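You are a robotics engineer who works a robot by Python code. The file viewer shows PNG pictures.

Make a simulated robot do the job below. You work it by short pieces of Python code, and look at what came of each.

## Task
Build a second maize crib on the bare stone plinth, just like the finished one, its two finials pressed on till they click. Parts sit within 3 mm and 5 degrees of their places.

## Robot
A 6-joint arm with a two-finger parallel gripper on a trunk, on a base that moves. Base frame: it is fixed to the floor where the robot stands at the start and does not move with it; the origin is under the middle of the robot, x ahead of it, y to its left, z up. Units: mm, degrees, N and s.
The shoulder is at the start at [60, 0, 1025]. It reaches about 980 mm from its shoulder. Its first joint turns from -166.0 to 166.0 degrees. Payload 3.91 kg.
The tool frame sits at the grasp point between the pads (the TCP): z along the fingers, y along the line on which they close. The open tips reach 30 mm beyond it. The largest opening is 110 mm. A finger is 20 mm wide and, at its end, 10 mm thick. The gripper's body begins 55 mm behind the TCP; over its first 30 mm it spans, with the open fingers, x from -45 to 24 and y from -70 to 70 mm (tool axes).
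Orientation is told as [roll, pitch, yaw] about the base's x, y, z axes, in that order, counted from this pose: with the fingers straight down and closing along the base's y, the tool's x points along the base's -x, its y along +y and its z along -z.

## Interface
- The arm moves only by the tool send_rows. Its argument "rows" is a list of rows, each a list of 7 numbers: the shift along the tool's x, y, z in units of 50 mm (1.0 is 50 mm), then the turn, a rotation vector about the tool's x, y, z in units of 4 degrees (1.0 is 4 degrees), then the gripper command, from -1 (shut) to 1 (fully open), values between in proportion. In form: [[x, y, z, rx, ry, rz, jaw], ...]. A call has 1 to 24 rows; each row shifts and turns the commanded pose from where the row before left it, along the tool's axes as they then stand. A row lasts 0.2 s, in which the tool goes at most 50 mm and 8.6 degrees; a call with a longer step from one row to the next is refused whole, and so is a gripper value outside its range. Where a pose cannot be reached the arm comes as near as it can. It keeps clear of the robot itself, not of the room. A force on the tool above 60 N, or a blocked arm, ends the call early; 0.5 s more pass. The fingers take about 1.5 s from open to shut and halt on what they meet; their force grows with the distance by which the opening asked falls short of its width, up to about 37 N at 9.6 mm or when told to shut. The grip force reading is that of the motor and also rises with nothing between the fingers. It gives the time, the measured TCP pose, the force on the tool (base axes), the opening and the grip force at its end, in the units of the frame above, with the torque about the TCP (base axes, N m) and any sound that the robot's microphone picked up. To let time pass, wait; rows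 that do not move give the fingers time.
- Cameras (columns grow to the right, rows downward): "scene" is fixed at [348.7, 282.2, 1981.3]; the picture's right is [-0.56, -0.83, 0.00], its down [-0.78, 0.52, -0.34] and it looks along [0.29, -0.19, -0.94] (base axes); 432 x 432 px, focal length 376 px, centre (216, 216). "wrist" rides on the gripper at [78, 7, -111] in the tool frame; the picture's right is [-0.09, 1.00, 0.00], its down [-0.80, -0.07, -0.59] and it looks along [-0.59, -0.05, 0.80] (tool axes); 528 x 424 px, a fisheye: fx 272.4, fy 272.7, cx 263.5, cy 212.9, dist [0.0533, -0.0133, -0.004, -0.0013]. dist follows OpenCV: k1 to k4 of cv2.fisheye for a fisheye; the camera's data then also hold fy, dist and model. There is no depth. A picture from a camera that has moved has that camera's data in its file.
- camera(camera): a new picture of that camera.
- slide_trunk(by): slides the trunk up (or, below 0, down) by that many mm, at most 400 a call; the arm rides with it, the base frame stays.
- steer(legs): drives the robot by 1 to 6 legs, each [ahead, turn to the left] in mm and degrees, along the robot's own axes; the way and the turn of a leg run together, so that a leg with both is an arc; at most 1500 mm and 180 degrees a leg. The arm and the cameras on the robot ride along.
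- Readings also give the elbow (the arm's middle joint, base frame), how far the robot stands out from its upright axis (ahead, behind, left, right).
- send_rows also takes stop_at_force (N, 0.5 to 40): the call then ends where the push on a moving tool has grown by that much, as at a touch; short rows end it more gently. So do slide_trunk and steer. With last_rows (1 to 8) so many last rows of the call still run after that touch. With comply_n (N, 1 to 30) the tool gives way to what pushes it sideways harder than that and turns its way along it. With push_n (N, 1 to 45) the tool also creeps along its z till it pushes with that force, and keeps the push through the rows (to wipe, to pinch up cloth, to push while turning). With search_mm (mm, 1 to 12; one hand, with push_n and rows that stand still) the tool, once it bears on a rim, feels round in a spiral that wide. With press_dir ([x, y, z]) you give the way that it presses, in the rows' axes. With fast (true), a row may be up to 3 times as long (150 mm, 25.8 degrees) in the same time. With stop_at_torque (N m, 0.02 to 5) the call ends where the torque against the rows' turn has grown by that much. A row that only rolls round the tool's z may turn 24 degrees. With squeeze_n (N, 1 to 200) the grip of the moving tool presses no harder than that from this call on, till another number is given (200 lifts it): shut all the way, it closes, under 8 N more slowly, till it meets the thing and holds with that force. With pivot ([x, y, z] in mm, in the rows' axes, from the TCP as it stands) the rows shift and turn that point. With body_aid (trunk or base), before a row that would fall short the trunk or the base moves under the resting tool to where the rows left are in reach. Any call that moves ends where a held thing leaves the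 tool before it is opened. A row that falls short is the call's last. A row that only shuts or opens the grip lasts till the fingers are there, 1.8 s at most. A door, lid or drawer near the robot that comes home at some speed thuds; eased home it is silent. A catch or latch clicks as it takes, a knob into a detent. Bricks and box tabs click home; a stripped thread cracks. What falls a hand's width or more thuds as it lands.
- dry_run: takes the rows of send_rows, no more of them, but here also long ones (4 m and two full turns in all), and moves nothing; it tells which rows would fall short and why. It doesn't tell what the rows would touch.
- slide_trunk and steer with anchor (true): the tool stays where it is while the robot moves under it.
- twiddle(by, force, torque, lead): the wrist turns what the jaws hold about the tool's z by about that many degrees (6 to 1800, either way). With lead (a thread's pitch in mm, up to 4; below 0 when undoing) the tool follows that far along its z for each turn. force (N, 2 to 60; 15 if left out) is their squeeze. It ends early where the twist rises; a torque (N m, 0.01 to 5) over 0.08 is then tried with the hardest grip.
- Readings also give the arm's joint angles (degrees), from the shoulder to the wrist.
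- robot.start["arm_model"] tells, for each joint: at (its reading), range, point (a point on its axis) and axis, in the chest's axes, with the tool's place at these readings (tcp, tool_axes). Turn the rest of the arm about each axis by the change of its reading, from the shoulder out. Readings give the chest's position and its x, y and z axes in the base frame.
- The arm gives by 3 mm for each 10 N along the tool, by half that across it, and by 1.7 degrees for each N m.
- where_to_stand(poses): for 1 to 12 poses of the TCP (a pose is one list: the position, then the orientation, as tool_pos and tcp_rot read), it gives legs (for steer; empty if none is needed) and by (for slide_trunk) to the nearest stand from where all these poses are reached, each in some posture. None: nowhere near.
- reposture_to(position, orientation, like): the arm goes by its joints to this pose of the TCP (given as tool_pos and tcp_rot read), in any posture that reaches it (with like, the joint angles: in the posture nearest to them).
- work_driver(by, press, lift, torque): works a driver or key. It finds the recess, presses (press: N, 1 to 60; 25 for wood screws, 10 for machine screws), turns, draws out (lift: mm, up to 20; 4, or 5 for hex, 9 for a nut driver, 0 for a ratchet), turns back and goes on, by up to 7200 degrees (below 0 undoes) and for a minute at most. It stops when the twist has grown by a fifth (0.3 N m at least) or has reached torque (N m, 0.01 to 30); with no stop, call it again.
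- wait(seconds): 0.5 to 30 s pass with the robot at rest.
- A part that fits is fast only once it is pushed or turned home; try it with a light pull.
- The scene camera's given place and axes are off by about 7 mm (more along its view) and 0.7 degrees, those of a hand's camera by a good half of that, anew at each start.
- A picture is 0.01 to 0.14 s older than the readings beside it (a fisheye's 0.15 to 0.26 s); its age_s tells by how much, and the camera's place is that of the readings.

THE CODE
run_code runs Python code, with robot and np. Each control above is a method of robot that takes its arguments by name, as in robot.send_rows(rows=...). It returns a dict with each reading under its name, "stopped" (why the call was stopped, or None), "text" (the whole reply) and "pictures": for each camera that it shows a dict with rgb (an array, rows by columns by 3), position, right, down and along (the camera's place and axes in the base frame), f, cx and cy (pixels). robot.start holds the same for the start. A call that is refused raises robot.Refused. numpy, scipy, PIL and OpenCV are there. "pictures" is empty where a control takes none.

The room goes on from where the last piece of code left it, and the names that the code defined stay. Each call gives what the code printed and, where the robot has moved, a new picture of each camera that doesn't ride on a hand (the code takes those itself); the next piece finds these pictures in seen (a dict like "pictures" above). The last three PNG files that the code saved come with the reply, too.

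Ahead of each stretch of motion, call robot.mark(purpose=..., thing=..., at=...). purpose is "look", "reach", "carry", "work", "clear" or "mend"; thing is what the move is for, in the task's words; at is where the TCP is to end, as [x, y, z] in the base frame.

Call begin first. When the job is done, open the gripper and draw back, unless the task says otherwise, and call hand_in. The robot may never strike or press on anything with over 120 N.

Request:
begin()

```text
The code runs in /workdir/runs/start0.
time_s: 0.0
tool_pos: [403.7, 143.2, 1123.2]
tcp_rot: [0.0, 0.0, -0.1]
force: [-0.4, -0.4, 0.5]
moment: [0.01, 0.02, -0.01]
gripper_width: 110.2
grip_force: 0.1
joint angles: [-22.5, -3.4, 0.0, 114.3, 0.0, 69.0, 22.5]
elbow: [73.1, 6.9, 1427.7]
trunk travel left (down, up): [-450.0, 160.0]
robot x, y, heading: [3.0, 1.5, -0.3]
stands out: [456.0, 260.0, 263.0, 263.0]
chest position: [-0.8, 0.7, 1025.2]
chest axes: [[1.0, 0.0, 0.0], [0.0, 1.0, 0.0], [0.0, 0.0, 1.0]]
at 0 s; pictures: scene
```

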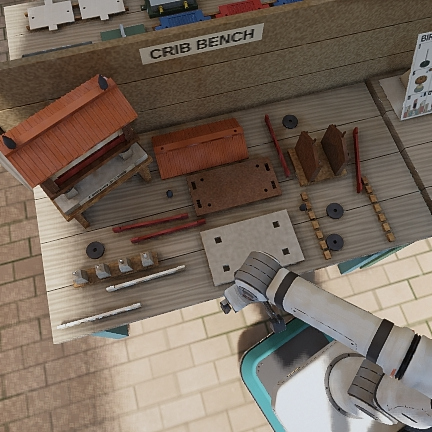

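```python
from PIL import Image
import cv2, json
print(robot.start.keys())
print(robot.start['text'])
print(robot.start['arm_model'])
p=robot.start['pictures']['scene']
print({k:v for k,v in p.items() if k!='rgb'})
Image.fromarray(p['rgb']).resize((1296,1296),Image.LANCZOS).save('s0.png')
r=robot.camera(camera='wrist')
print(r['text'])
w=r['pictures']['wrist']
print({k:v for k,v in w.items() if k!='rgb'})
Image.fromarray(w['rgb']).resize((1056*3//2,848*3//2),Image.LANCZOS).save('w0.png')
```

```text
dict_keys(['stopped', 'text', 'time_s', 'tool_pos', 'tcp_rot', 'force', 'moment', 'gripper_width', 'grip_force', 'joint angles', 'elbow', 'trunk travel left (down, up)', 'robot x, y, heading', 'stands out', 'chest position', 'chest axes', 'pictures', 'arm_model'])
time_s: 0.0
tool_pos: [403.7, 143.2, 1123.2]
tcp_rot: [0.0, 0.0, -0.1]
force: [-0.4, -0.4, 0.5]
moment: [0.01, 0.02, -0.01]
gripper_width: 110.2
grip_force: 0.1
joint angles: [-22.5, -3.4, 0.0, 114.3, 0.0, 69.0, 22.5]
elbow: [73.1, 6.9, 1427.7]
trunk travel left (down, up): [-450.0, 160.0]
robot x, y, heading: [3.0, 1.5, -0.3]
stands out: [456.0, 260.0, 263.0, 263.0]
chest position: [-0.8, 0.7, 1025.2]
chest axes: [[1.0, 0.0, 0.0], [0.0, 1.0, 0.0], [0.0, 0.0, 1.0]]
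{'at': [-22.52, -3.35, 0.0, 114.33, 0.0, 69.02, 22.52], 'range': [[-164.0, 164.0], [-84.0, 118.0], [0.0, 0.0], [2.0, 147.0], [-164.0, 164.0], [-115.0, 115.0], [-172.0, 172.0]], 'point': [[60.0, 0.0, -159.8], [60.0, 0.0, 0.2], [53.5, -2.7, 120.0], [73.2, 5.4, 401.7], [187.8, 53.0, 394.6], [404.8, 143.0, 304.5], [404.8, 143.0, 234.5]], 'axis': [[0.0, 0.0, -1.0], [-0.383, 0.9237, 0.0], [0.0, 0.0, 0.0], [-0.383, 0.9237, 0.0], [0.8625, 0.3576, -0.358], [-0.383, 0.9237, 0.0], [0.0, 0.0, -1.0]], 'slides': [False, False, False, False, False, False, False], 'tcp': [404.8, 142.9, 99.5], 'tool_axes': [[-1.0, -0.0001, 0.0], [-0.0001, 1.0, 0.0], [0.0, 0.0, -1.0]]}
{'position': array([ 348.7,  282.2, 1981.3]), 'right': array([-0.5583, -0.8297,  0.    ]), 'down': array([-0.779 ,  0.5242, -0.344 ]), 'along': array([ 0.2854, -0.192 , -0.939 ]), 'f': 376.2, 'cx': 216.0, 'cy': 216.0, 'age_s': 0.049}
taken
{'position': array([ 326.3,  149. , 1237.9]), 'right': array([8.620e-02, 9.963e-01, 7.000e-04]), 'down': array([ 0.8011, -0.0697,  0.5944]), 'along': array([ 0.5923, -0.0507, -0.8042]), 'f': 272.4, 'cx': 263.5, 'cy': 212.9, 'fy': 272.7, 'dist': array([ 0.0533, -0.0133, -0.004 , -0.0013]), 'model': 'fisheye', 'age_s': 0.201}
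at 0 s; pictures: s0.png, w0.png
```

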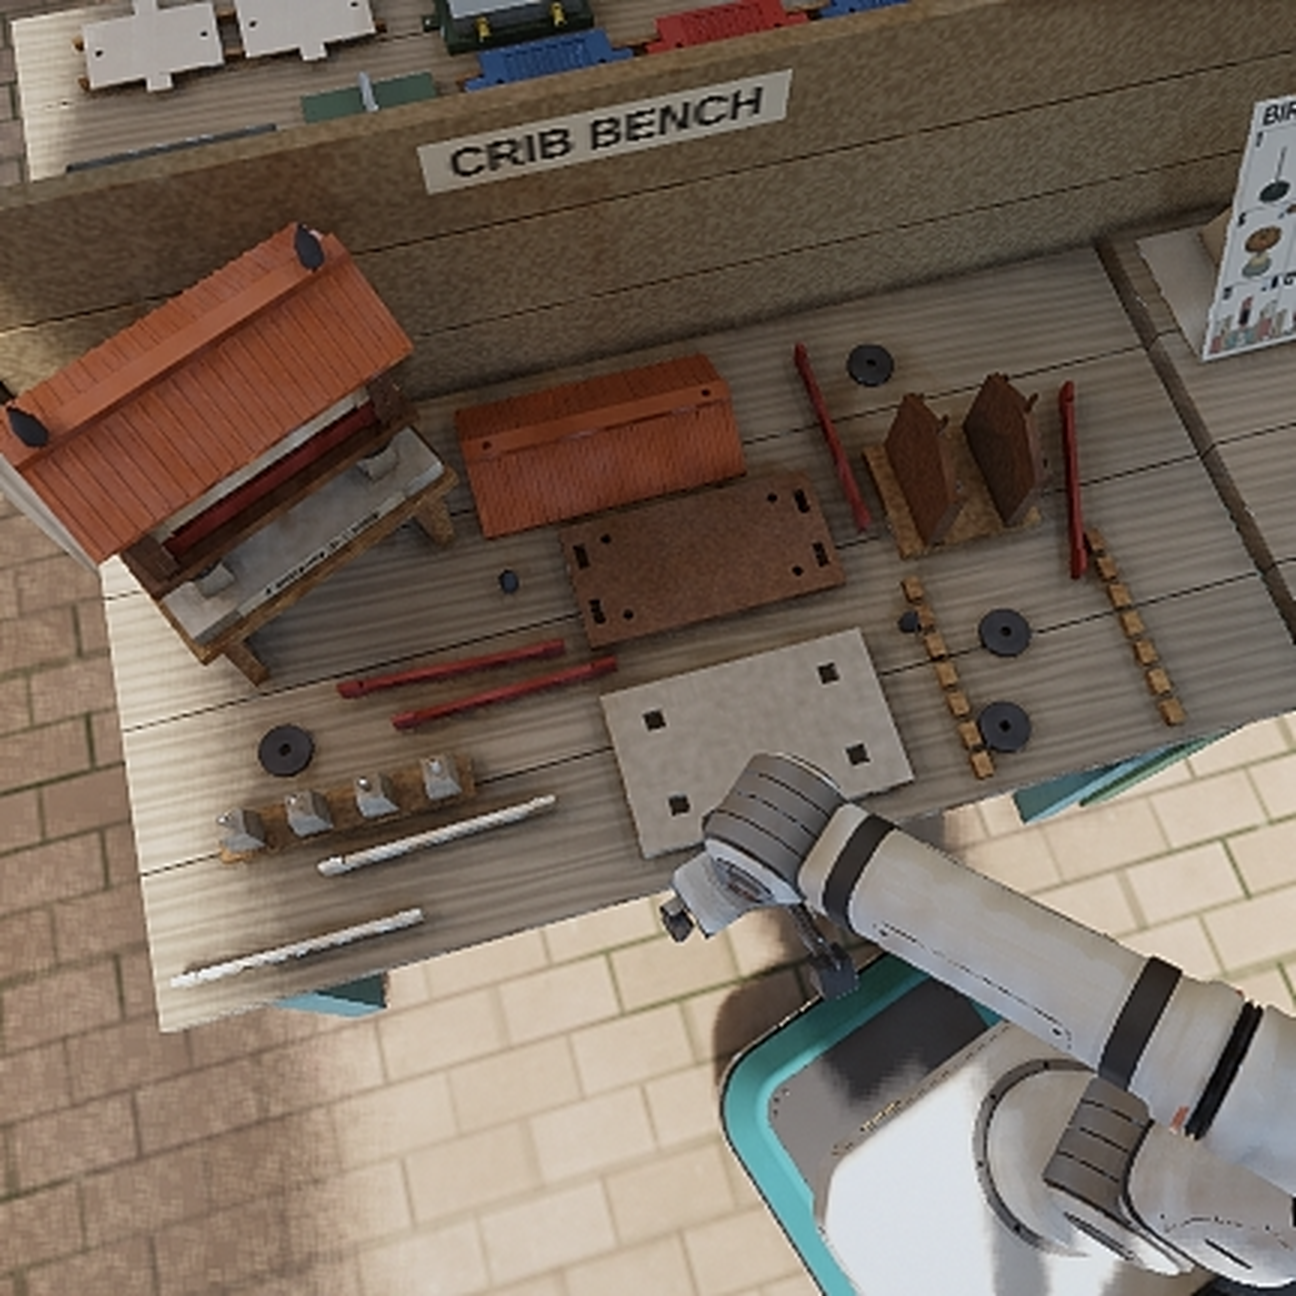

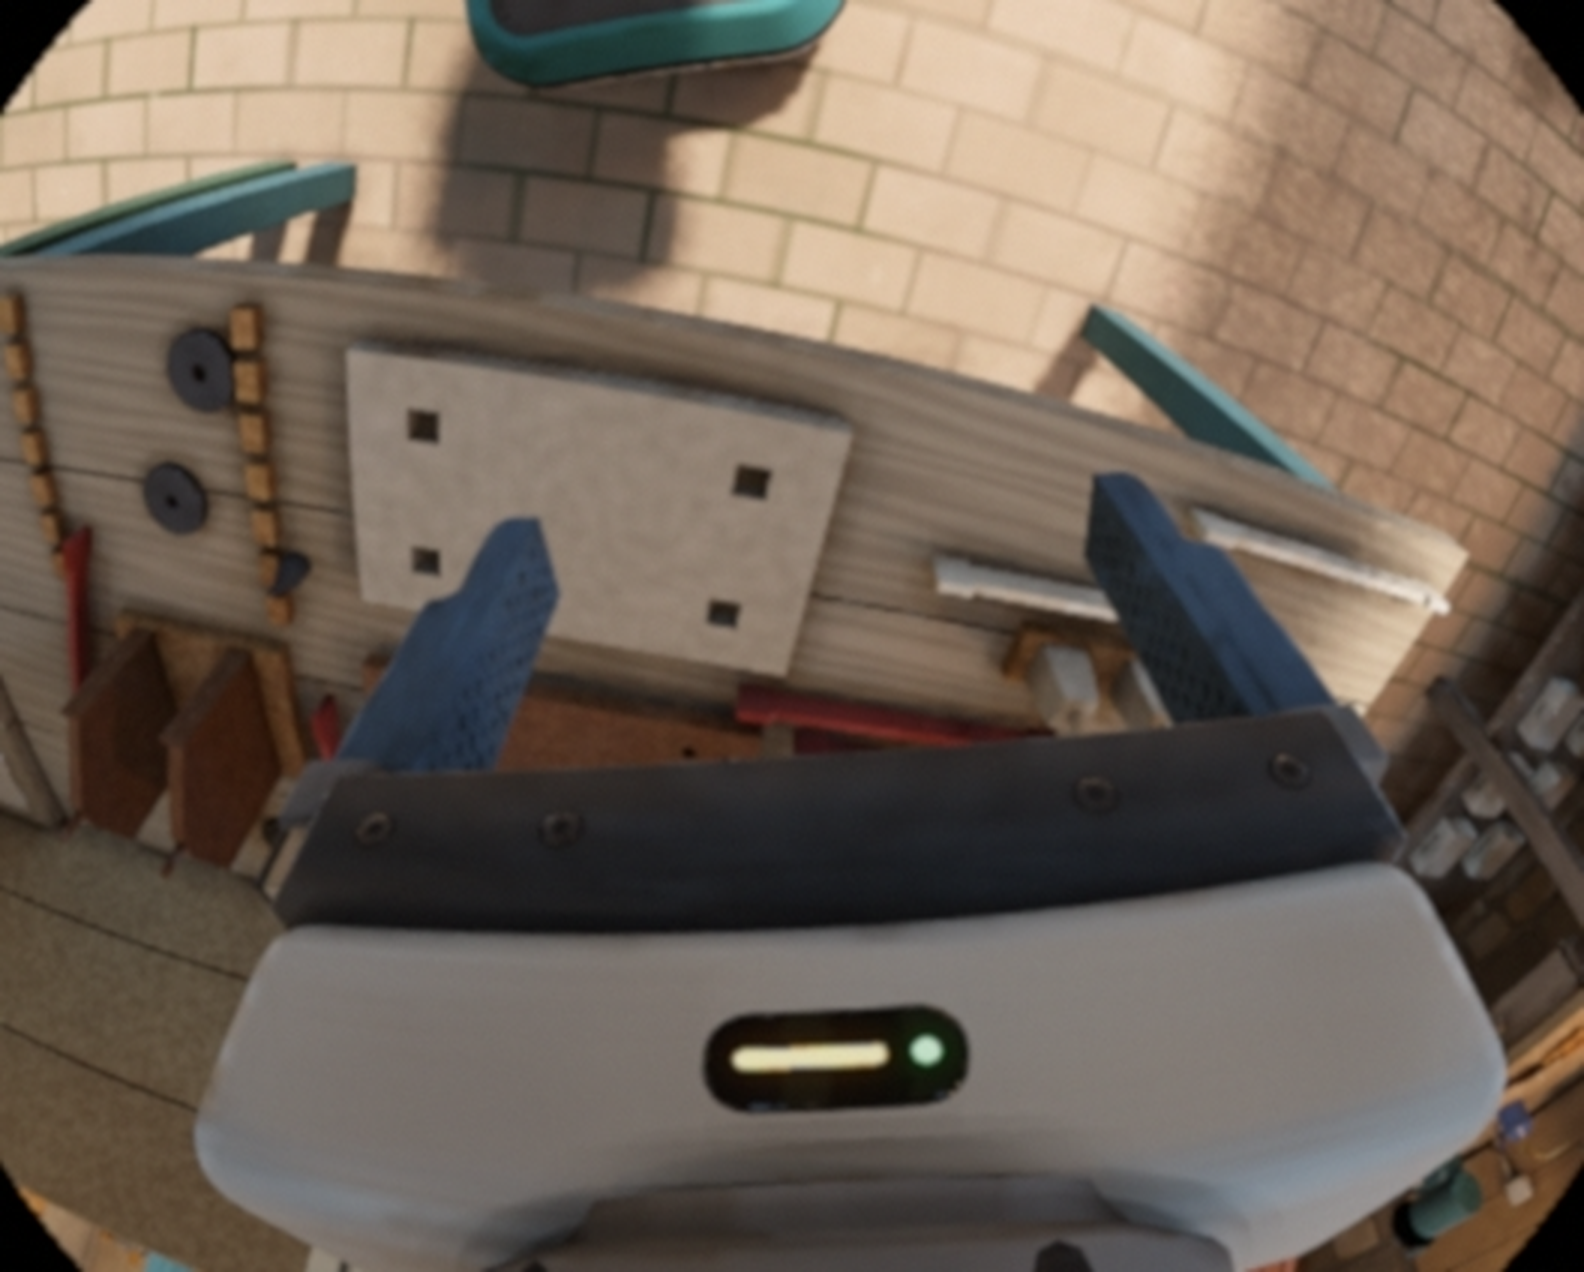

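```python
def grab(cam,n=6):
    ims=[]
    for i in range(n):
        r=robot.camera(camera=cam); p=r['pictures'][cam]; ims.append(p['rgb'].astype(np.float32))
    p=dict(p); p['rgb']=np.mean(ims,0); p['tool_pos']=np.array(r.get('tool_pos',[0,0,0])); 
    return p
def crop(p,x0,y0,x1,y1,s,name,gamma=1.0,grid=0):
    im=np.clip(p['rgb'],0,255)/255.
    im=(im**gamma*255).astype(np.float32)
    c=im[y0:y1,x0:x1]
    c=cv2.resize(c,None,fx=s,fy=s,interpolation=cv2.INTER_CUBIC)
    c=np.clip(c,0,255).astype(np.uint8).copy()
    if grid:
        for x in range((x0//grid+1)*grid,x1,grid):
            X=int((x-x0+.5)*s); cv2.line(c,(X,0),(X,8),(255,255,0),1); cv2.putText(c,str(x),(X-12,22),0,0.4,(255,255,0),1)
        for y in range((y0//grid+1)*grid,y1,grid):
            Y=int((y-y0+.5)*s); cv2.line(c,(0,Y),(8,Y),(255,255,0),1); cv2.putText(c,str(y),(10,Y+4),0,0.4,(255,255,0),1)
    Image.fromarray(c).save(name)
S0=grab('scene',12)
W0=grab('wrist',8)
crop(S0,0,60,170,240,7,'a.png',0.7,10)
crop(S0,240,100,410,270,7,'b.png',0.7,10)
crop(S0,40,180,220,345,7,'c.png',0.7,10)
print(robot.camera(camera='scene')['text'])
```

```text
taken
at 0 s; pictures: a.png, b.png, c.png
```

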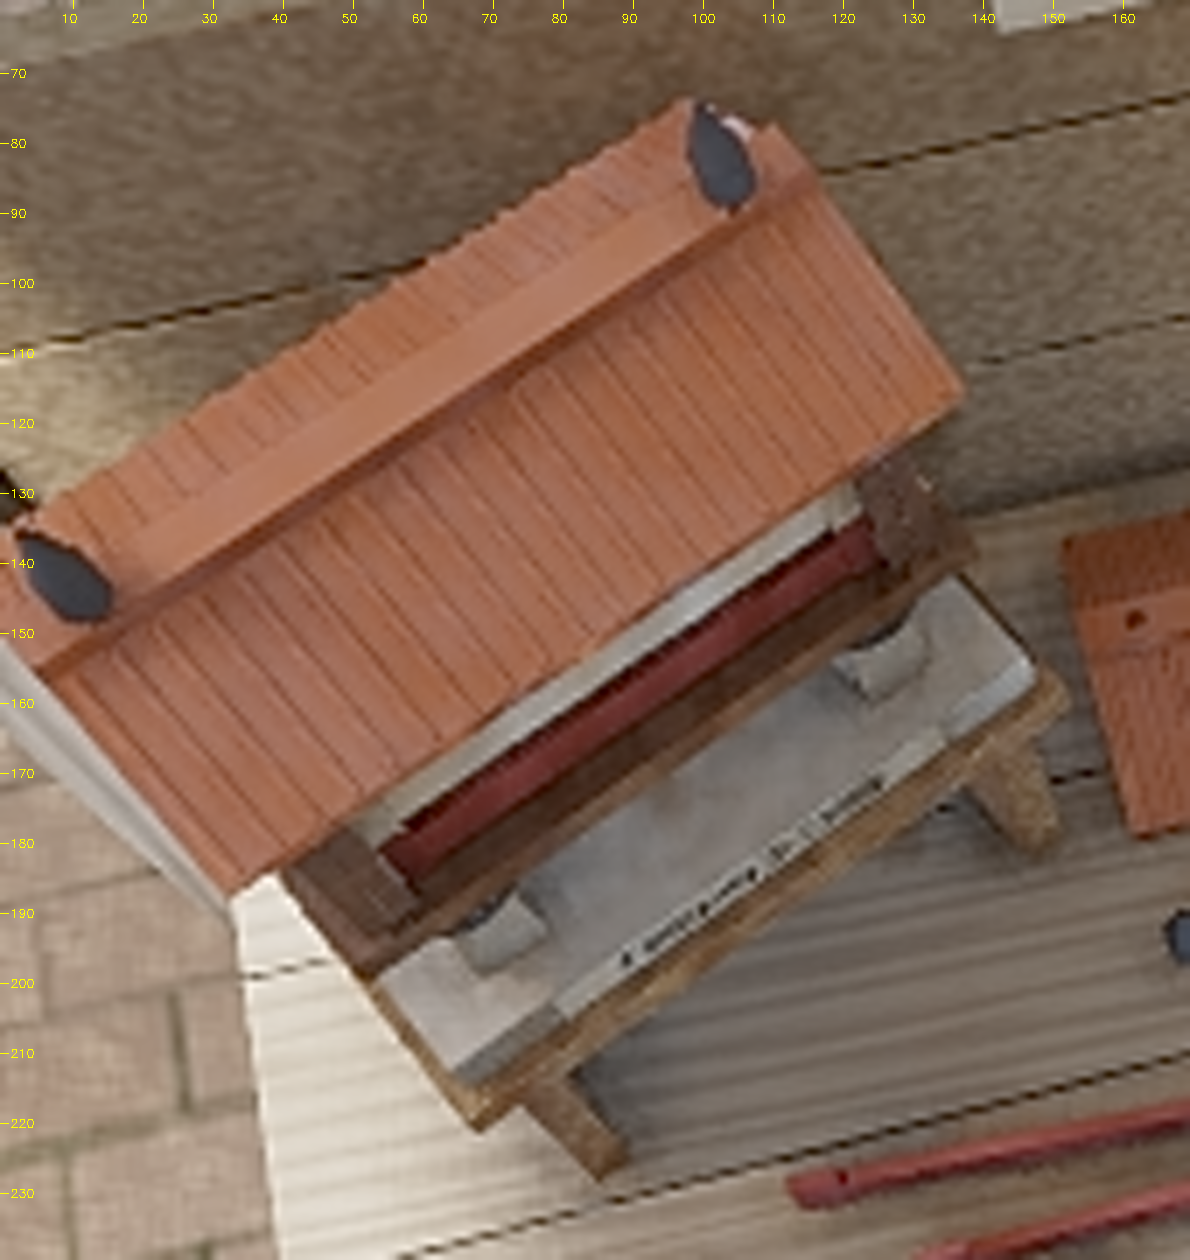

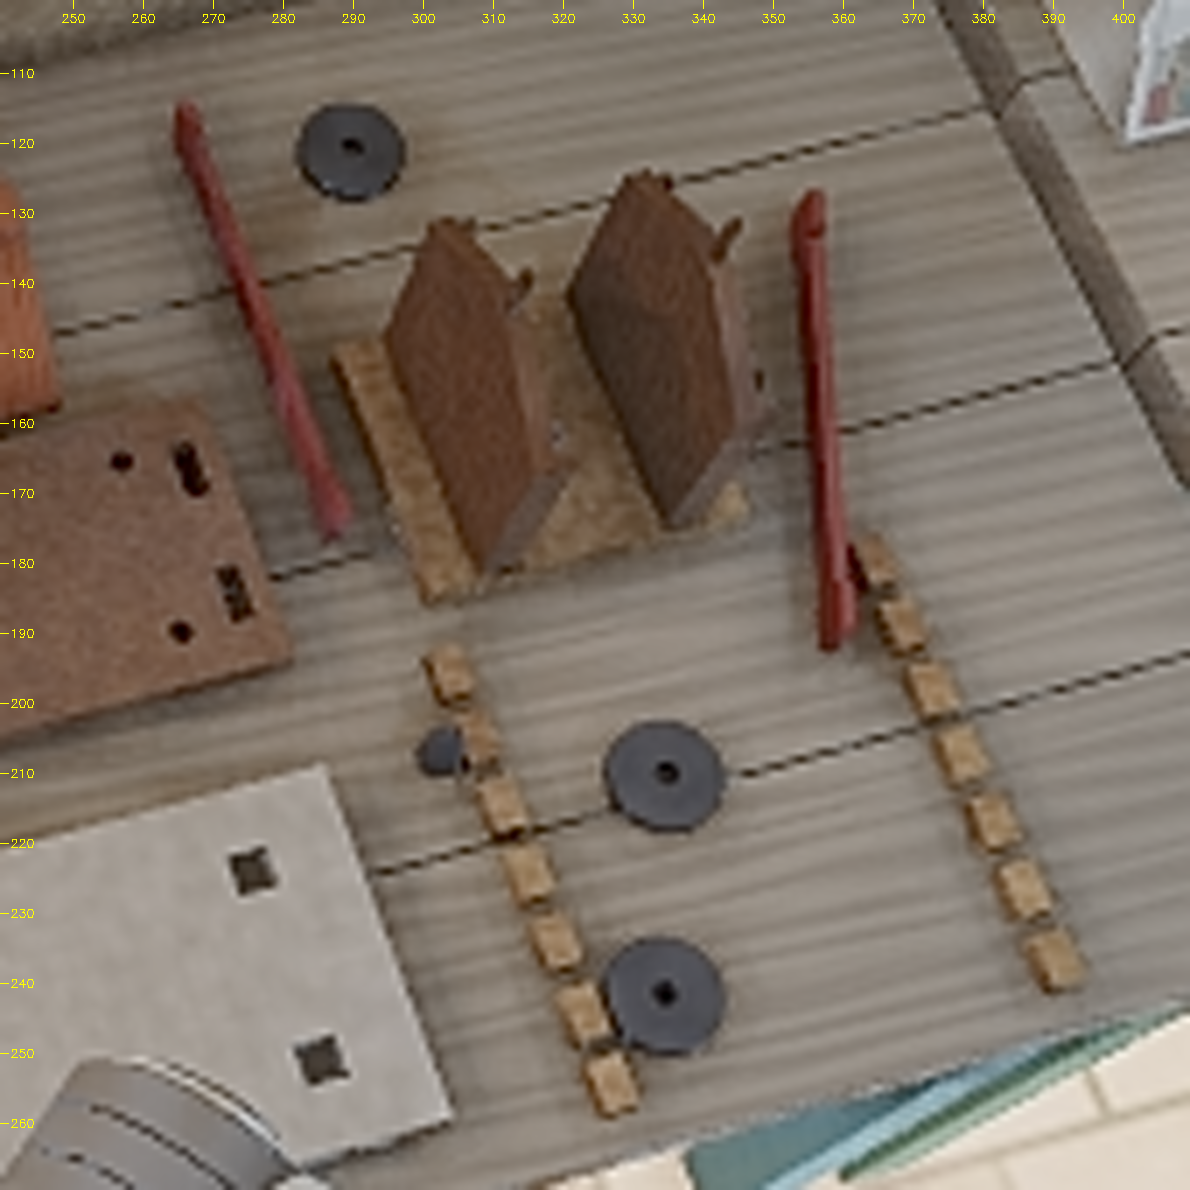

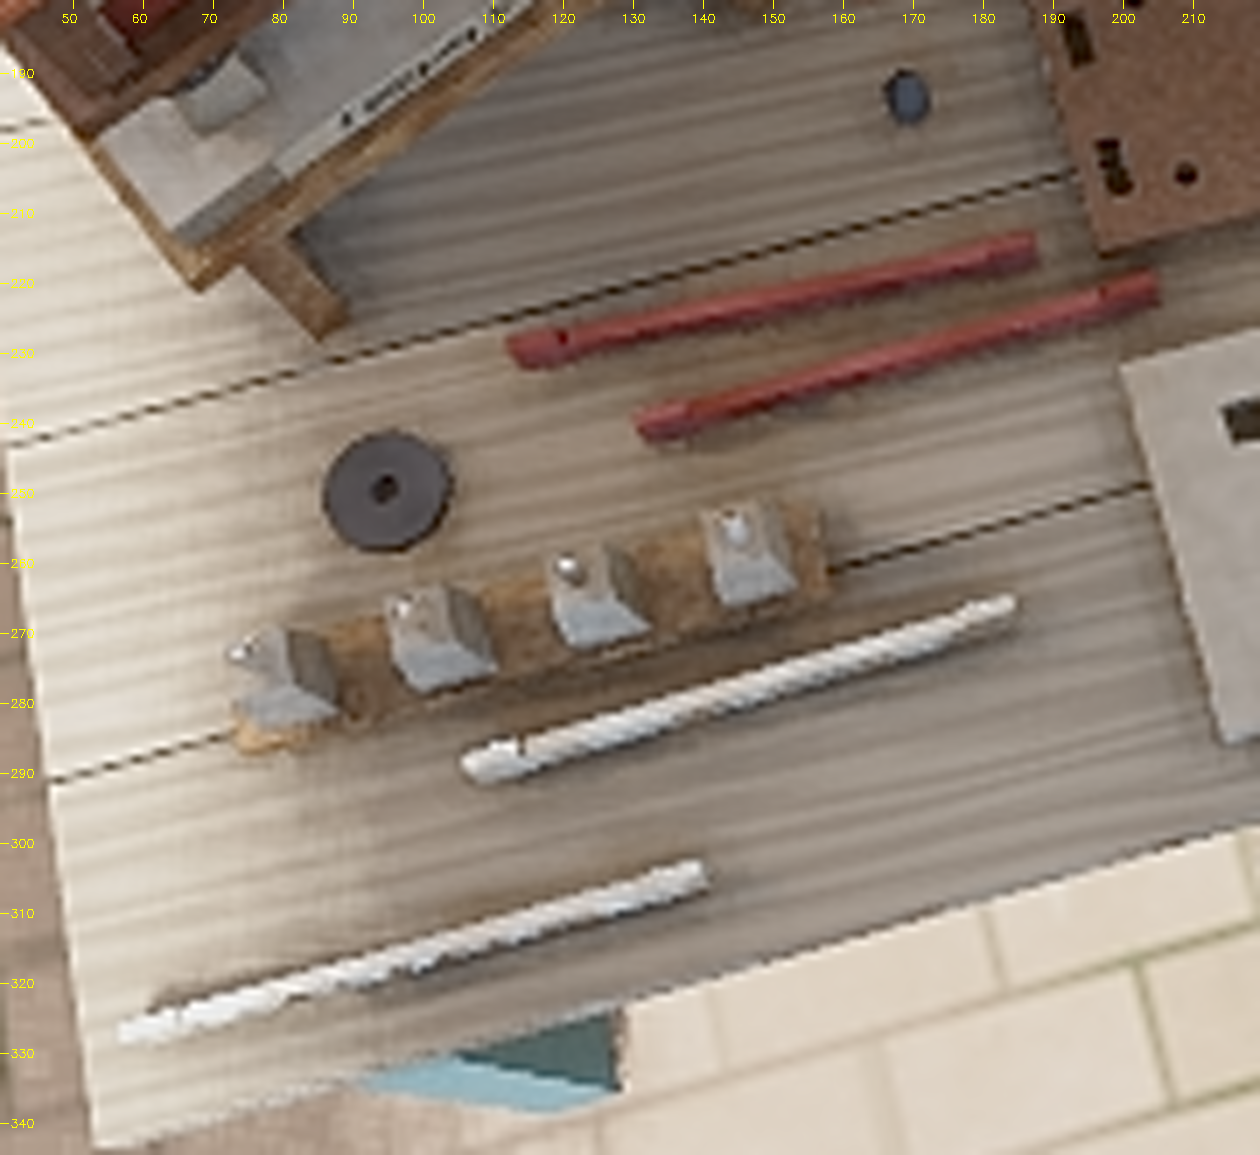

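```python
from scipy.spatial.transform import Rotation as Rot
from scipy.optimize import least_squares
np.set_printoptions(precision=1,suppress=True,linewidth=150)
def camR(p): 
    M=np.array([p['right'],p['down'],p['along']],float).T
    u,s,vt=np.linalg.svd(M); return u@vt
def ray(p,u,v):
    if 'dist' in p:
        x=(u-p['cx'])/p['f']; y=(v-p['cy'])/p['fy']; td=np.hypot(x,y); t=td; k=p['dist']
        for i in range(12):
            t=t-(t*(1+k[0]*t**2+k[1]*t**4+k[2]*t**6+k[3]*t**8)-td)/(1+3*k[0]*t**2+5*k[1]*t**4+7*k[2]*t**6+9*k[3]*t**8)
        d=np.array([np.sin(t)*x/max(td,1e-9),np.sin(t)*y/max(td,1e-9),np.cos(t)])
    else:
        d=np.array([(u-p['cx'])/p['f'],(v-p['cy'])/p['f'],1.]); d/=np.linalg.norm(d)
    return camR(p)@d
def proj(p,P):
    P=np.asarray(P,float); c=(P-p['position'])@camR(p)
    if 'dist' in p:
        r=np.hypot(c[...,0],c[...,1])+1e-12; t=np.arctan2(r,c[...,2]); k=p['dist']
        td=t*(1+k[0]*t**2+k[1]*t**4+k[2]*t**6+k[3]*t**8)
        return np.stack([p['cx']+p['f']*td*c[...,0]/r,p['cy']+p['fy']*td*c[...,1]/r],-1)
    return np.stack([p['cx']+p['f']*c[...,0]/c[...,2],p['cy']+p['f']*c[...,1]/c[...,2]],-1)
def onz(p,u,v,z):
    d=ray(p,u,v); return p['position']+d*(z-p['position'][2])/d[2]
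def tri(obs):
    A=np.zeros((3,3));b=np.zeros(3)
    for p,u,v in obs:
        d=ray(p,u,v); M=np.eye(3)-np.outer(d,d); A+=M; b+=M@p['position']
    P=np.linalg.solve(A,b)
    return P,[np.round(proj(p,P)-[u,v],1).tolist() for p,u,v in obs]
def ortho(p,z,x0,x1,y0,y1,s,name=None,gamma=0.8,grid=20):
    # picture up = +x, picture left = +y
    xs=np.arange(x1,x0,-1/s); ys=np.arange(y1,y0,-1/s)
    X,Y=np.meshgrid(xs,ys,indexing='ij')
    uv=proj(p,np.stack([X,Y,np.full_like(X,z)],-1)).astype(np.float32)
    im=cv2.remap(p['rgb'].astype(np.float32),uv[...,0],uv[...,1],cv2.INTER_CUBIC)
    im=(np.clip(im/255,0,1)**gamma*255).astype(np.uint8).copy()
    if grid:
        for x in range(int(np.ceil(x0/grid))*grid,int(x1),grid):
            Yp=int((x1-x)*s); cv2.line(im,(0,Yp),(8,Yp),(255,255,0),1); cv2.putText(im,str(x),(10,Yp+4),0,0.4,(255,255,0),1)
            for y in range(int(np.ceil(y0/grid))*grid,int(y1),grid):
                cv2.circle(im,(int((y1-y)*s),Yp),1,(0,255,255),-1)
        for y in range(int(np.ceil(y0/grid))*grid,int(y1),grid):
            Xp=int((y1-y)*s); cv2.line(im,(Xp,0),(Xp,8),(255,255,0),1); cv2.putText(im,str(y),(Xp-12,22),0,0.4,(255,255,0),1)
    if name: Image.fromarray(im).save(name)
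    return im
def blob(p,u,v,r=5,dark=True):
    g=p['rgb'].mean(2); u0,v0=int(round(u)),int(round(v))
    c=g[v0-r:v0+r+1,u0-r:u0+r+1]
    bg=np.median(np.r_[c[0],c[-1],c[:,0],c[:,-1]])
    w=(bg-c) if dark else (c-bg)
    w=np.clip(w-0.25*w.max(),0,0.45*w.max())
    yy,xx=np.mgrid[v0-r:v0+r+1,u0-r:u0+r+1]
    return (w*xx).sum()/w.sum(),(w*yy).sum()/w.sum()
hs=[(827/3,672/3),(857/3,754/3),(654/3,719/3),(679/3,804/3)]
hw=[(426/3,561/3),(423/3,426/3),(722/3,613/3),(752/3,482/3)]
for a,b in zip(hs,hw):
    a=blob(S0,*a,6);b=blob(W0,*b,9)
    print(np.array(a),np.array(b),tri([(S0,*a),(W0,*b)]))
```

```text
[275.5 224.1] [141.7 186.6] (array([ 573.4, -115.9,  787.2]), [[1.5, 0.0], [2.3, 0.9]])
[285.4 251.1] [140.8 141.6] (array([479.6, -85.9, 788. ]), [[1.8, 0.3], [2.7, 1.6]])
[217.6 239.6] [240.7 204. ] (array([644.2,  75.3, 769.2]), [[0.4, -0.3], [0.7, -0.1]])
[225.9 267.9] [250.1 160.2] (array([551.7, 105. , 756.5]), [[0.3, -0.3], [0.7, -0.2]])
at 0 s; pictures: none, as the robot has not moved
```

```python
ortho(S0,760,250,1100,-500,750,1.2,'a.png',0.8,50)
ortho(W0,760,250,1100,-500,750,1.2,'b.png',0.8,50)
```

```text
at 0 s; pictures: a.png, b.png
```

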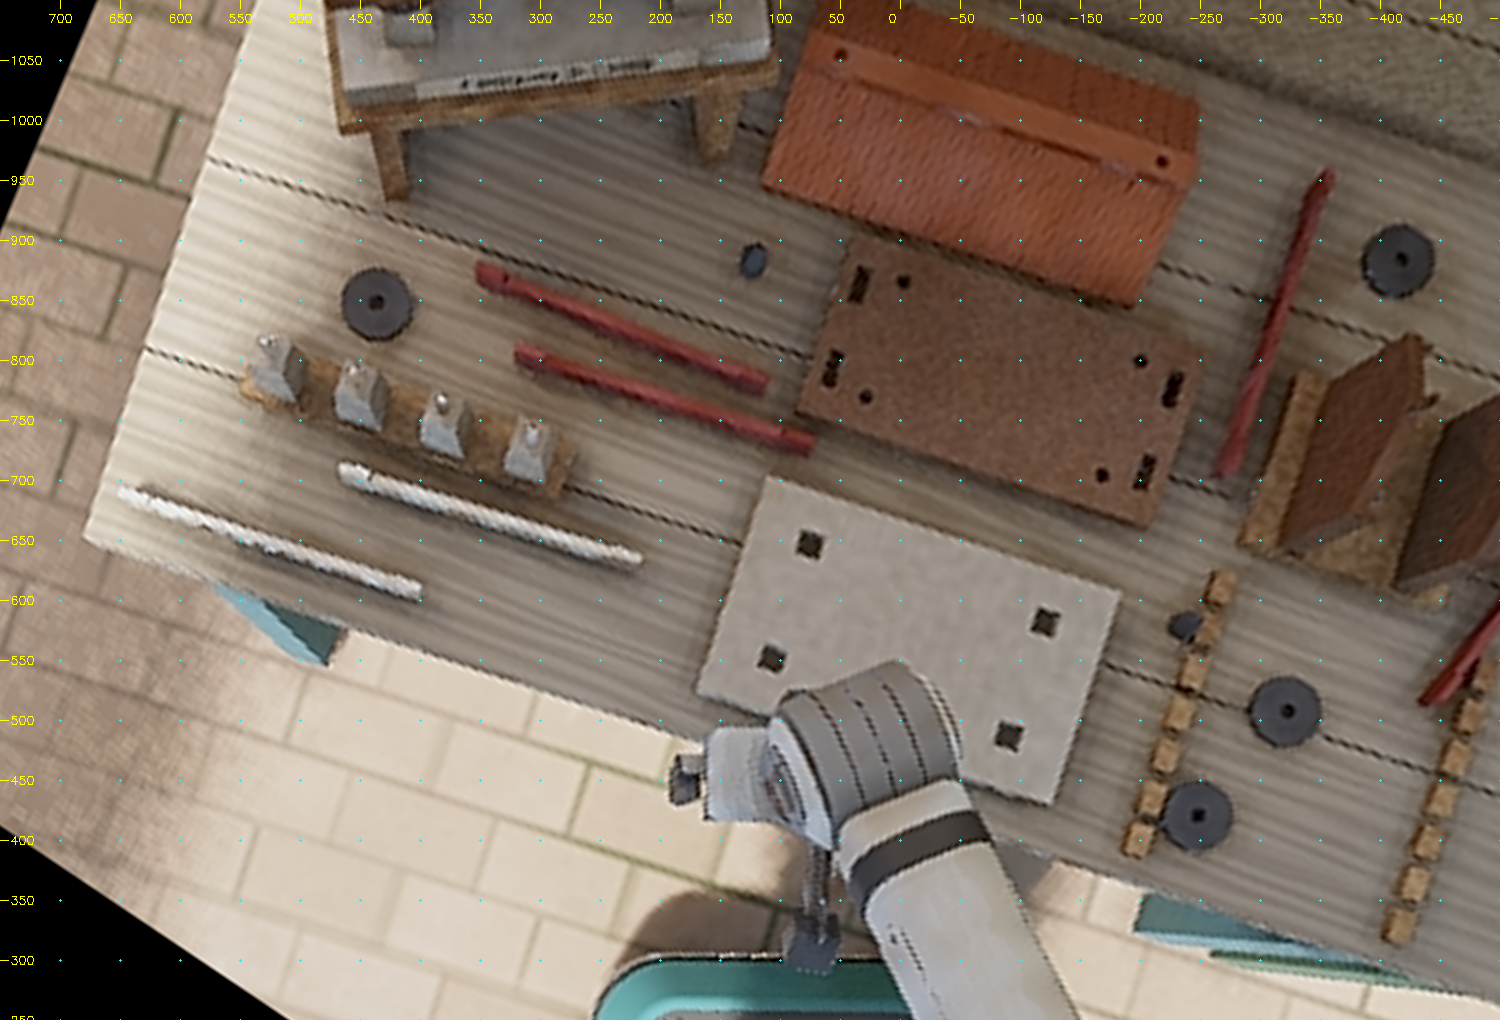

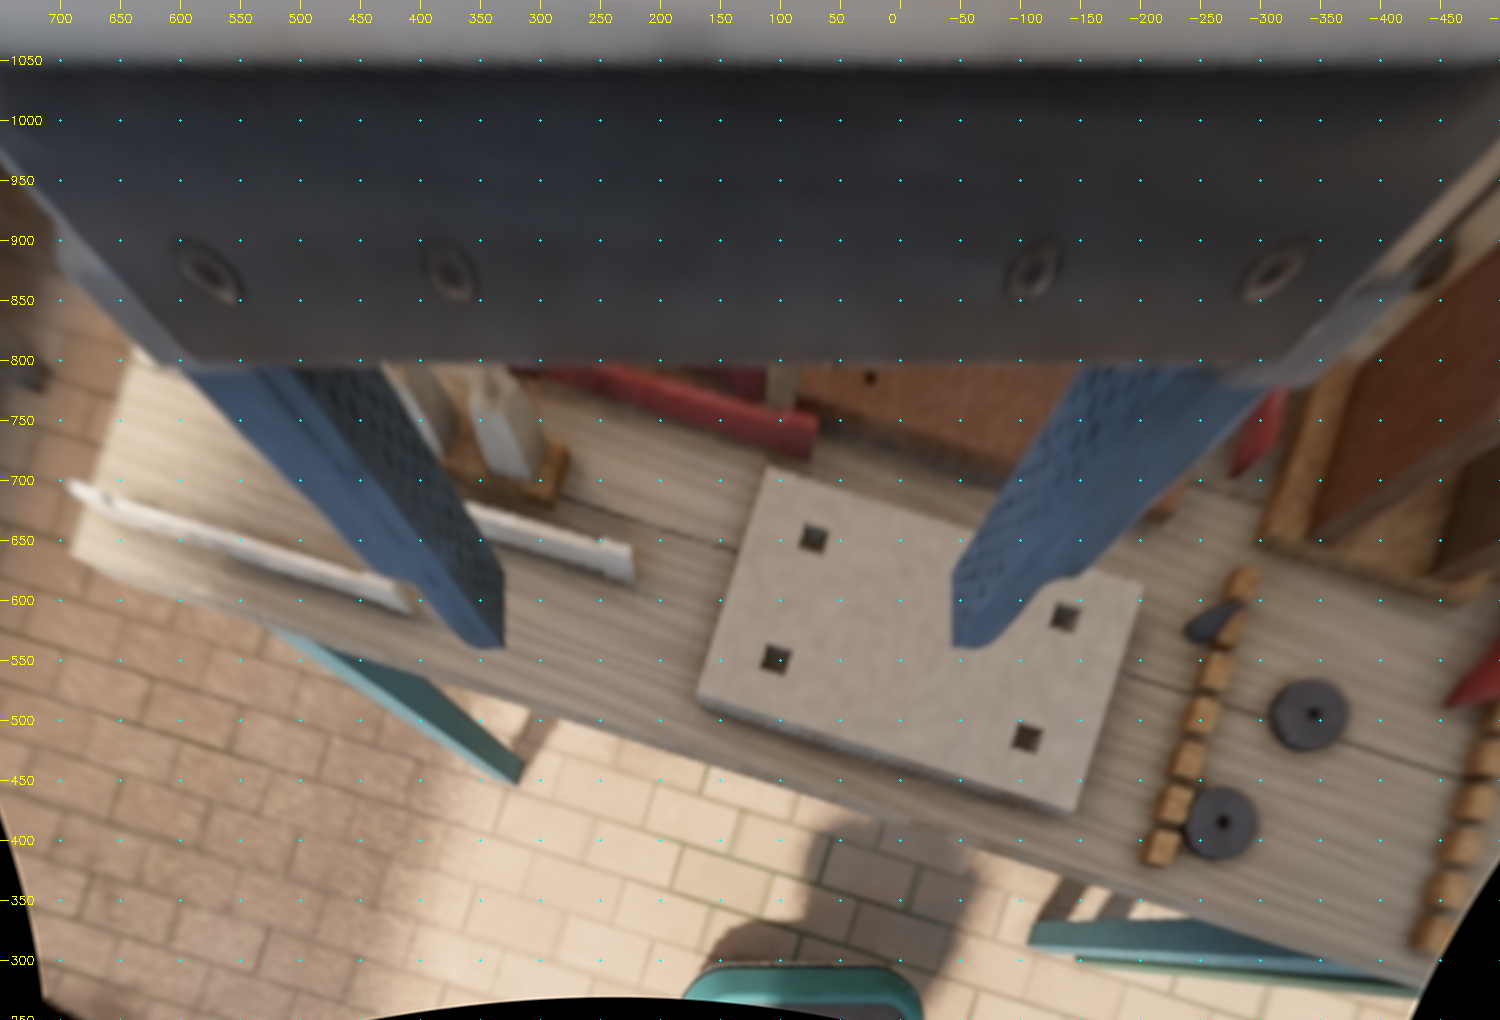

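```python
crop(S0,140,105,300,230,8,'a.png',0.7,10)
crop(W0,0,150,270,300,5,'b.png',0.7,10)
crop(W0,240,140,510,290,5,'c.png',0.7,10)
th=np.radians(-18); U=np.array([np.cos(th),np.sin(th),0]); V=np.array([-np.sin(th),np.cos(th),0])
for uv in [(1095/3,308/3),(1085/3,335/3),(355/3,167/3),(355/3,195/3),(295/3,165/3)]:
    P=onz(W0,*uv,0); print(P,P@U,P@V)
for uv in [(128,335),(128,324),(338,264),(341,273),(360,268)]:
    P=onz(S0,*uv,0); print(P,P@U,P@V)
for uv in [(53,343),(320,266),(410,243)]:
    P=onz(S0,*uv,785); print(P,P@U,P@V)
```

```text
[642.7 597.7   0. ] 426.59727265903996 767.0427820261451
[686.9 583.7   0. ] 472.8994324916263 767.3936273327694
[ 296.7 -509.6    0. ] 439.6640037905096 -393.01975884515844
[ 339.6 -520.5    0. ] 483.82951038056495 -390.0648459262914
[ 264.9 -614.     0. ] 441.69394797539 -502.1319646697464
[669.3 599.6   0. ] 451.2910269255326 777.1208044756249
[715.9 573.4   0. ] 503.7012722930371 766.6139859550535
[ 358.7 -512.4    0. ] 499.4887724425607 -376.50181106633386
[ 312.5 -494.     0. ] 449.8131637640607 -373.25105938207355
[ 276.5 -595.7    0. ] 447.0150298824958 -481.1388166972037
[648.4 672.7 785. ] 408.76072456651167 840.1463380229781
[ 382.1 -145.1  785. ] 408.2758561295758 -19.89740599417433
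[ 276.2 -440.6  785. ] 398.8333003780574 -333.676854243567
at 0 s; pictures: a.png, b.png, c.png
```

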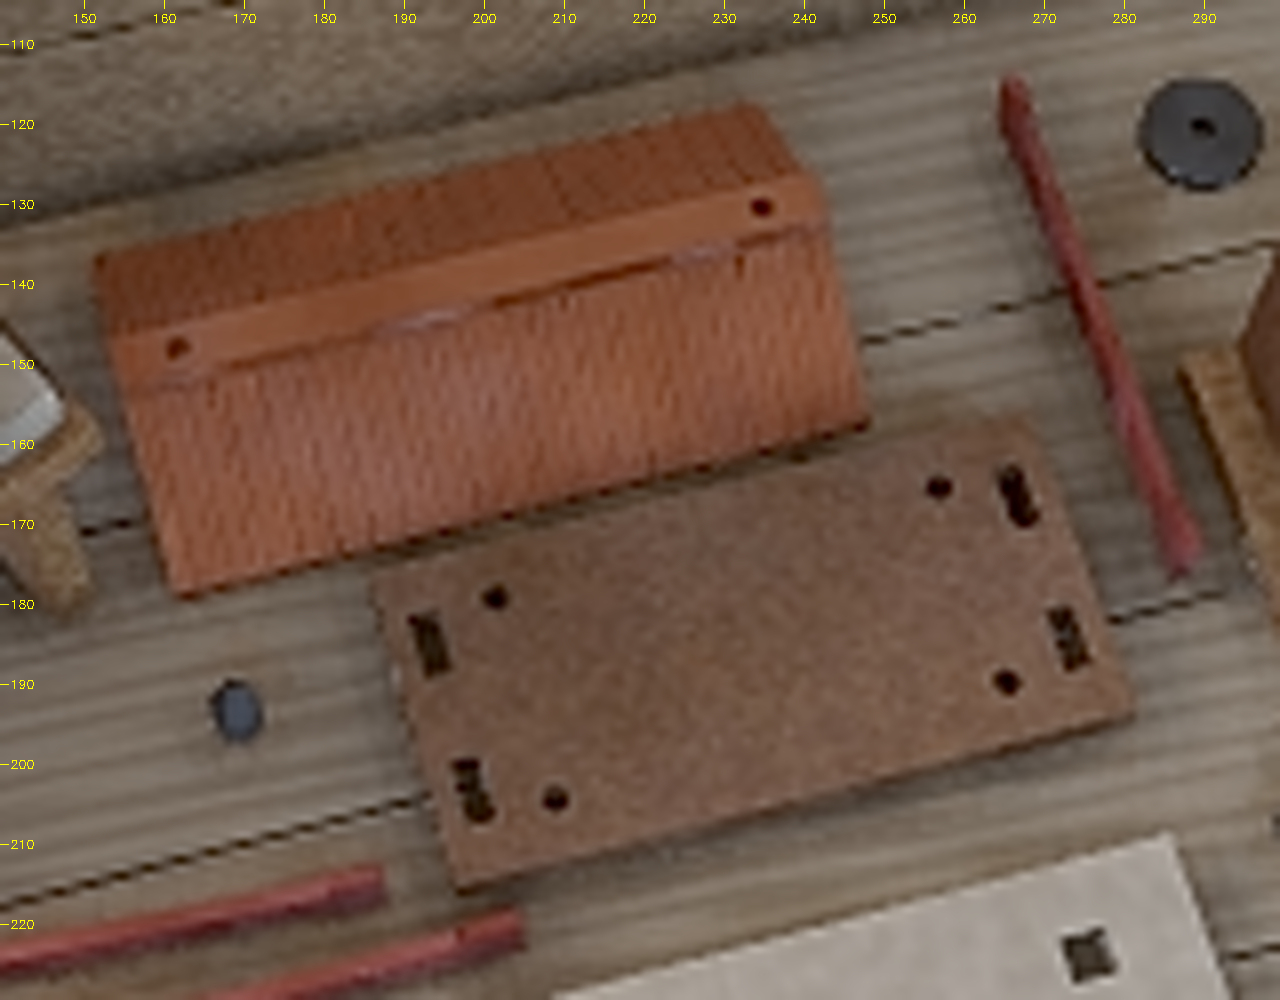

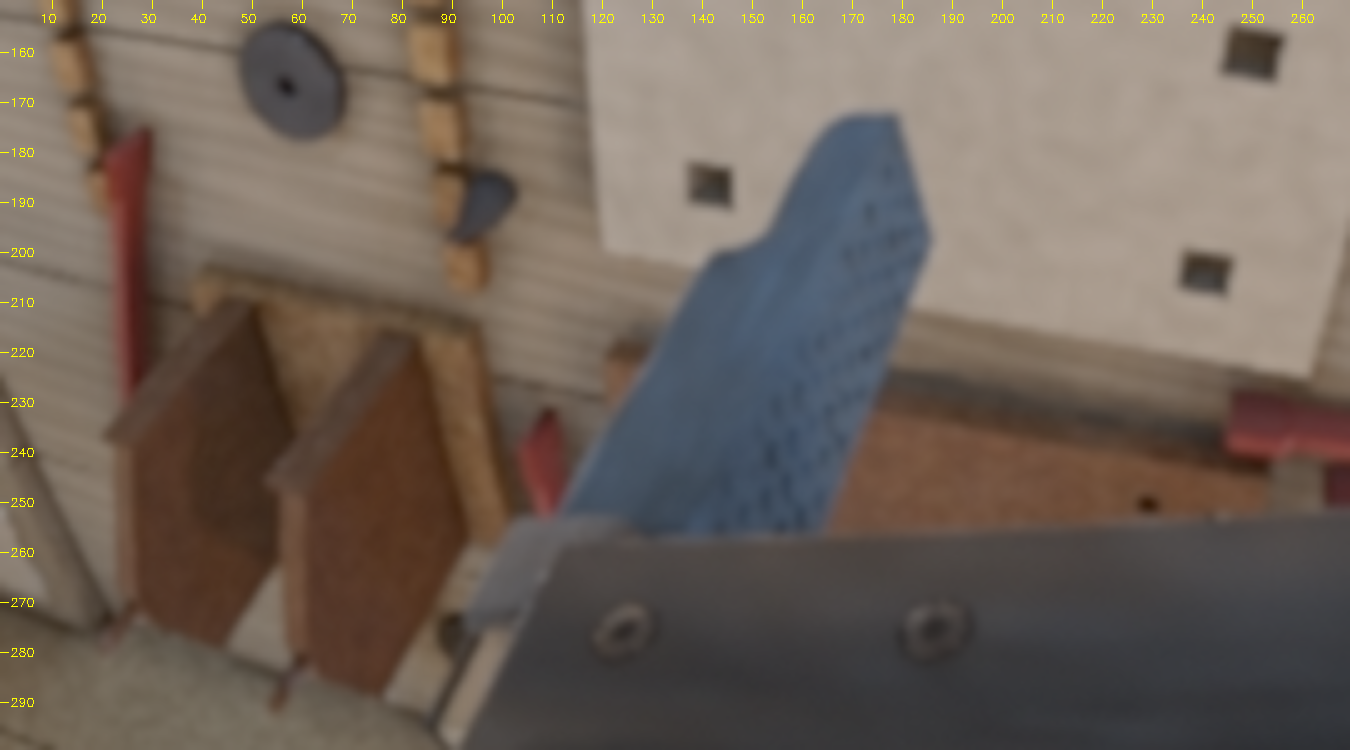

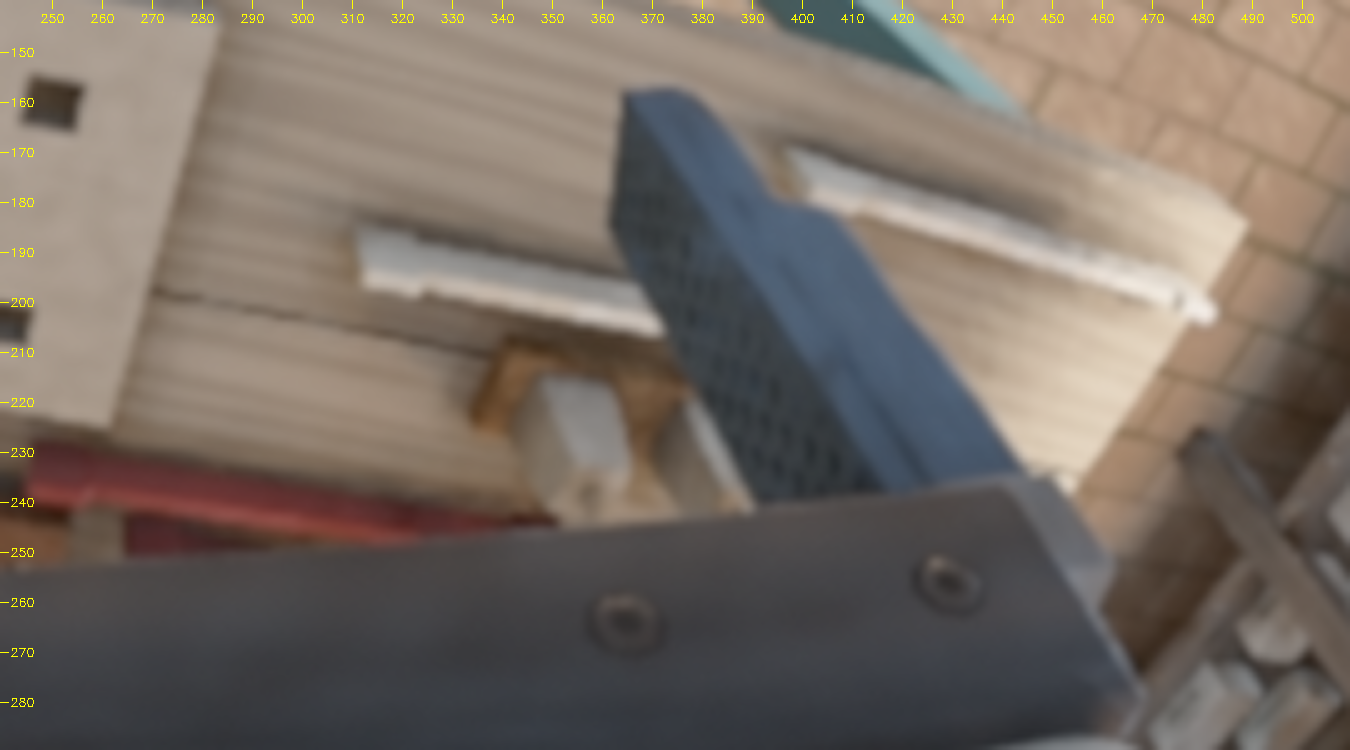

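```python
for z in (300,600,700,800,850):
    print(z,[onz(S0,*uv,z) for uv in [(277,383),(330,343),(273,410),(354,385),(241,368)]])
crop(S0,230,300,432,432,6,'a.png',1.0,10)
def W(u,v,z): return U*u+V*v+np.array([0,0,z])
def T(P): P=np.asarray(P,float); return np.array([P@U,P@V,P[2]])
pts={'post4':(79,277,830),'post1':(146,258,830),'discL':(95,250,795),'discRfar':(290,121,795),'disc3':(334.5,210.5,795),'disc4':(334.5,242,795),'whiteA':(99,315,800),'whiteB':(145,278,800),'redA':(150,222,800),'redB':(168,231,800),'redC':(277,145,800),'redD':(357,160,800),'roof':(198,139,850),'gab1':(315,142,930),'gab2':(343,135,930),'fin1':(169,193,800),'fin2':(303,207,800),'floor':(233,186,805),'modelF1':(10,143,1230),'modelF2':(103,84,1230),'modelLegL':(87,227,785),'modelLegR':(148,180,785),'wall1':(140,133,785),'wall2':(365,80,785)}
PP={}
for k,(a,b,z) in pts.items():
    PP[k]=onz(S0,a,b,z); print(k,PP[k],T(PP[k]))
poses=[list(PP[k]+[0,0,20])+[0,0,-18] for k in ['post4','discL','discRfar','disc4','whiteA','redD','roof','gab2']]+[[565,-5,1150,0,0,-18],[565,-5,850,0,0,-18]]
print(robot.where_to_stand(poses=poses)['text'])
```

```text
300 [array([116.2, 137.7, 300. ]), array([ 114.8, -142.4,  300. ]), array([ 46.1, 210.8, 300. ]), array([ -65.4, -118.9,  300. ]), array([245. , 227.1, 300. ])]
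600 [array([157.7, 163.5, 600. ]), array([156.6, -66.6, 600. ]), array([100.1, 223.5, 600. ]), array([  8.5, -47.3, 600. ]), array([263.5, 236.9, 600. ])]
700 [array([171.5, 172.1, 700. ]), array([170.5, -41.4, 700. ]), array([118.1, 227.8, 700. ]), array([ 33.1, -23.5, 700. ]), array([269.7, 240.2, 700. ])]
800 [array([185.4, 180.6, 800. ]), array([184.4, -16.1, 800. ]), array([136.1, 232. , 800. ]), array([ 57.7,   0.4, 800. ]), array([275.9, 243.5, 800. ])]
850 [array([192.3, 184.9, 850. ]), array([191.3,  -3.5, 850. ]), array([145.1, 234.2, 850. ]), array([ 70. ,  12.3, 850. ]), array([279. , 245.1, 850. ])]
post4 [768.1 508.  830. ] [573.5 720.5 830. ]
post1 [704.8 306.8 830. ] [575.5 509.6 830. ]
discL [831.2 431.6 795. ] [657.1 667.4 795. ]
discRfar [ 867.  -396.6  795. ] [ 947.2 -109.3  795. ]
disc3 [ 502.3 -303.4  795. ] [ 571.5 -133.3  795. ]
disc4 [ 417.3 -231.8  795. ] [468.5 -91.5 795. ]
whiteA [640.2 516.2 800. ] [449.3 688.8 800. ]
whiteB [660.  342.7 800. ] [521.8 529.8 800. ]
redA [812.6 234.5 800. ] [700.4 474.2 800. ]
redB [752.4 201.3 800. ] [653.4 423.9 800. ]
redC [ 810.8 -292.8  800. ] [861.6 -28.  800. ]
redD [ 604.3 -490.9  800. ] [ 726.5 -280.1  800. ]
roof [962.9 -56.  850. ] [933.1 244.3 850. ]
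gab1 [ 700.7 -337.3  930. ] [ 770.6 -104.3  930. ]
gab2 [ 670.4 -428.8  930. ] [ 770.1 -200.7  930. ]
fin1 [867.  127.2 800. ] [785.3 388.9 800. ]
fin2 [ 570.7 -220.9  800. ] [611.1 -33.8 800. ]
floor [764.6 -67.9 805. ] [748.2 171.7 805. ]
modelF1 [ 988.1  420.5 1230. ] [ 809.8  705.3 1230. ]
modelF2 [1015.7  165.8 1230. ] [ 914.7  471.6 1230. ]
modelLegL [921.1 418.1 785. ] [746.8 682.2 785. ]
modelLegR [957.2 160.4 785. ] [860.8 448.4 785. ]
wall1 [1138.8   88.1  785. ] [1055.9  435.7  785. ]
wall2 [ 856.7 -760.6  785. ] [1049.8 -458.7  785. ]
legs: [[0.0, 14.0], [309.2, 0.0], [0.0, -14.0]]
by: -200.0
at 0 s; pictures: scene, a.png
```

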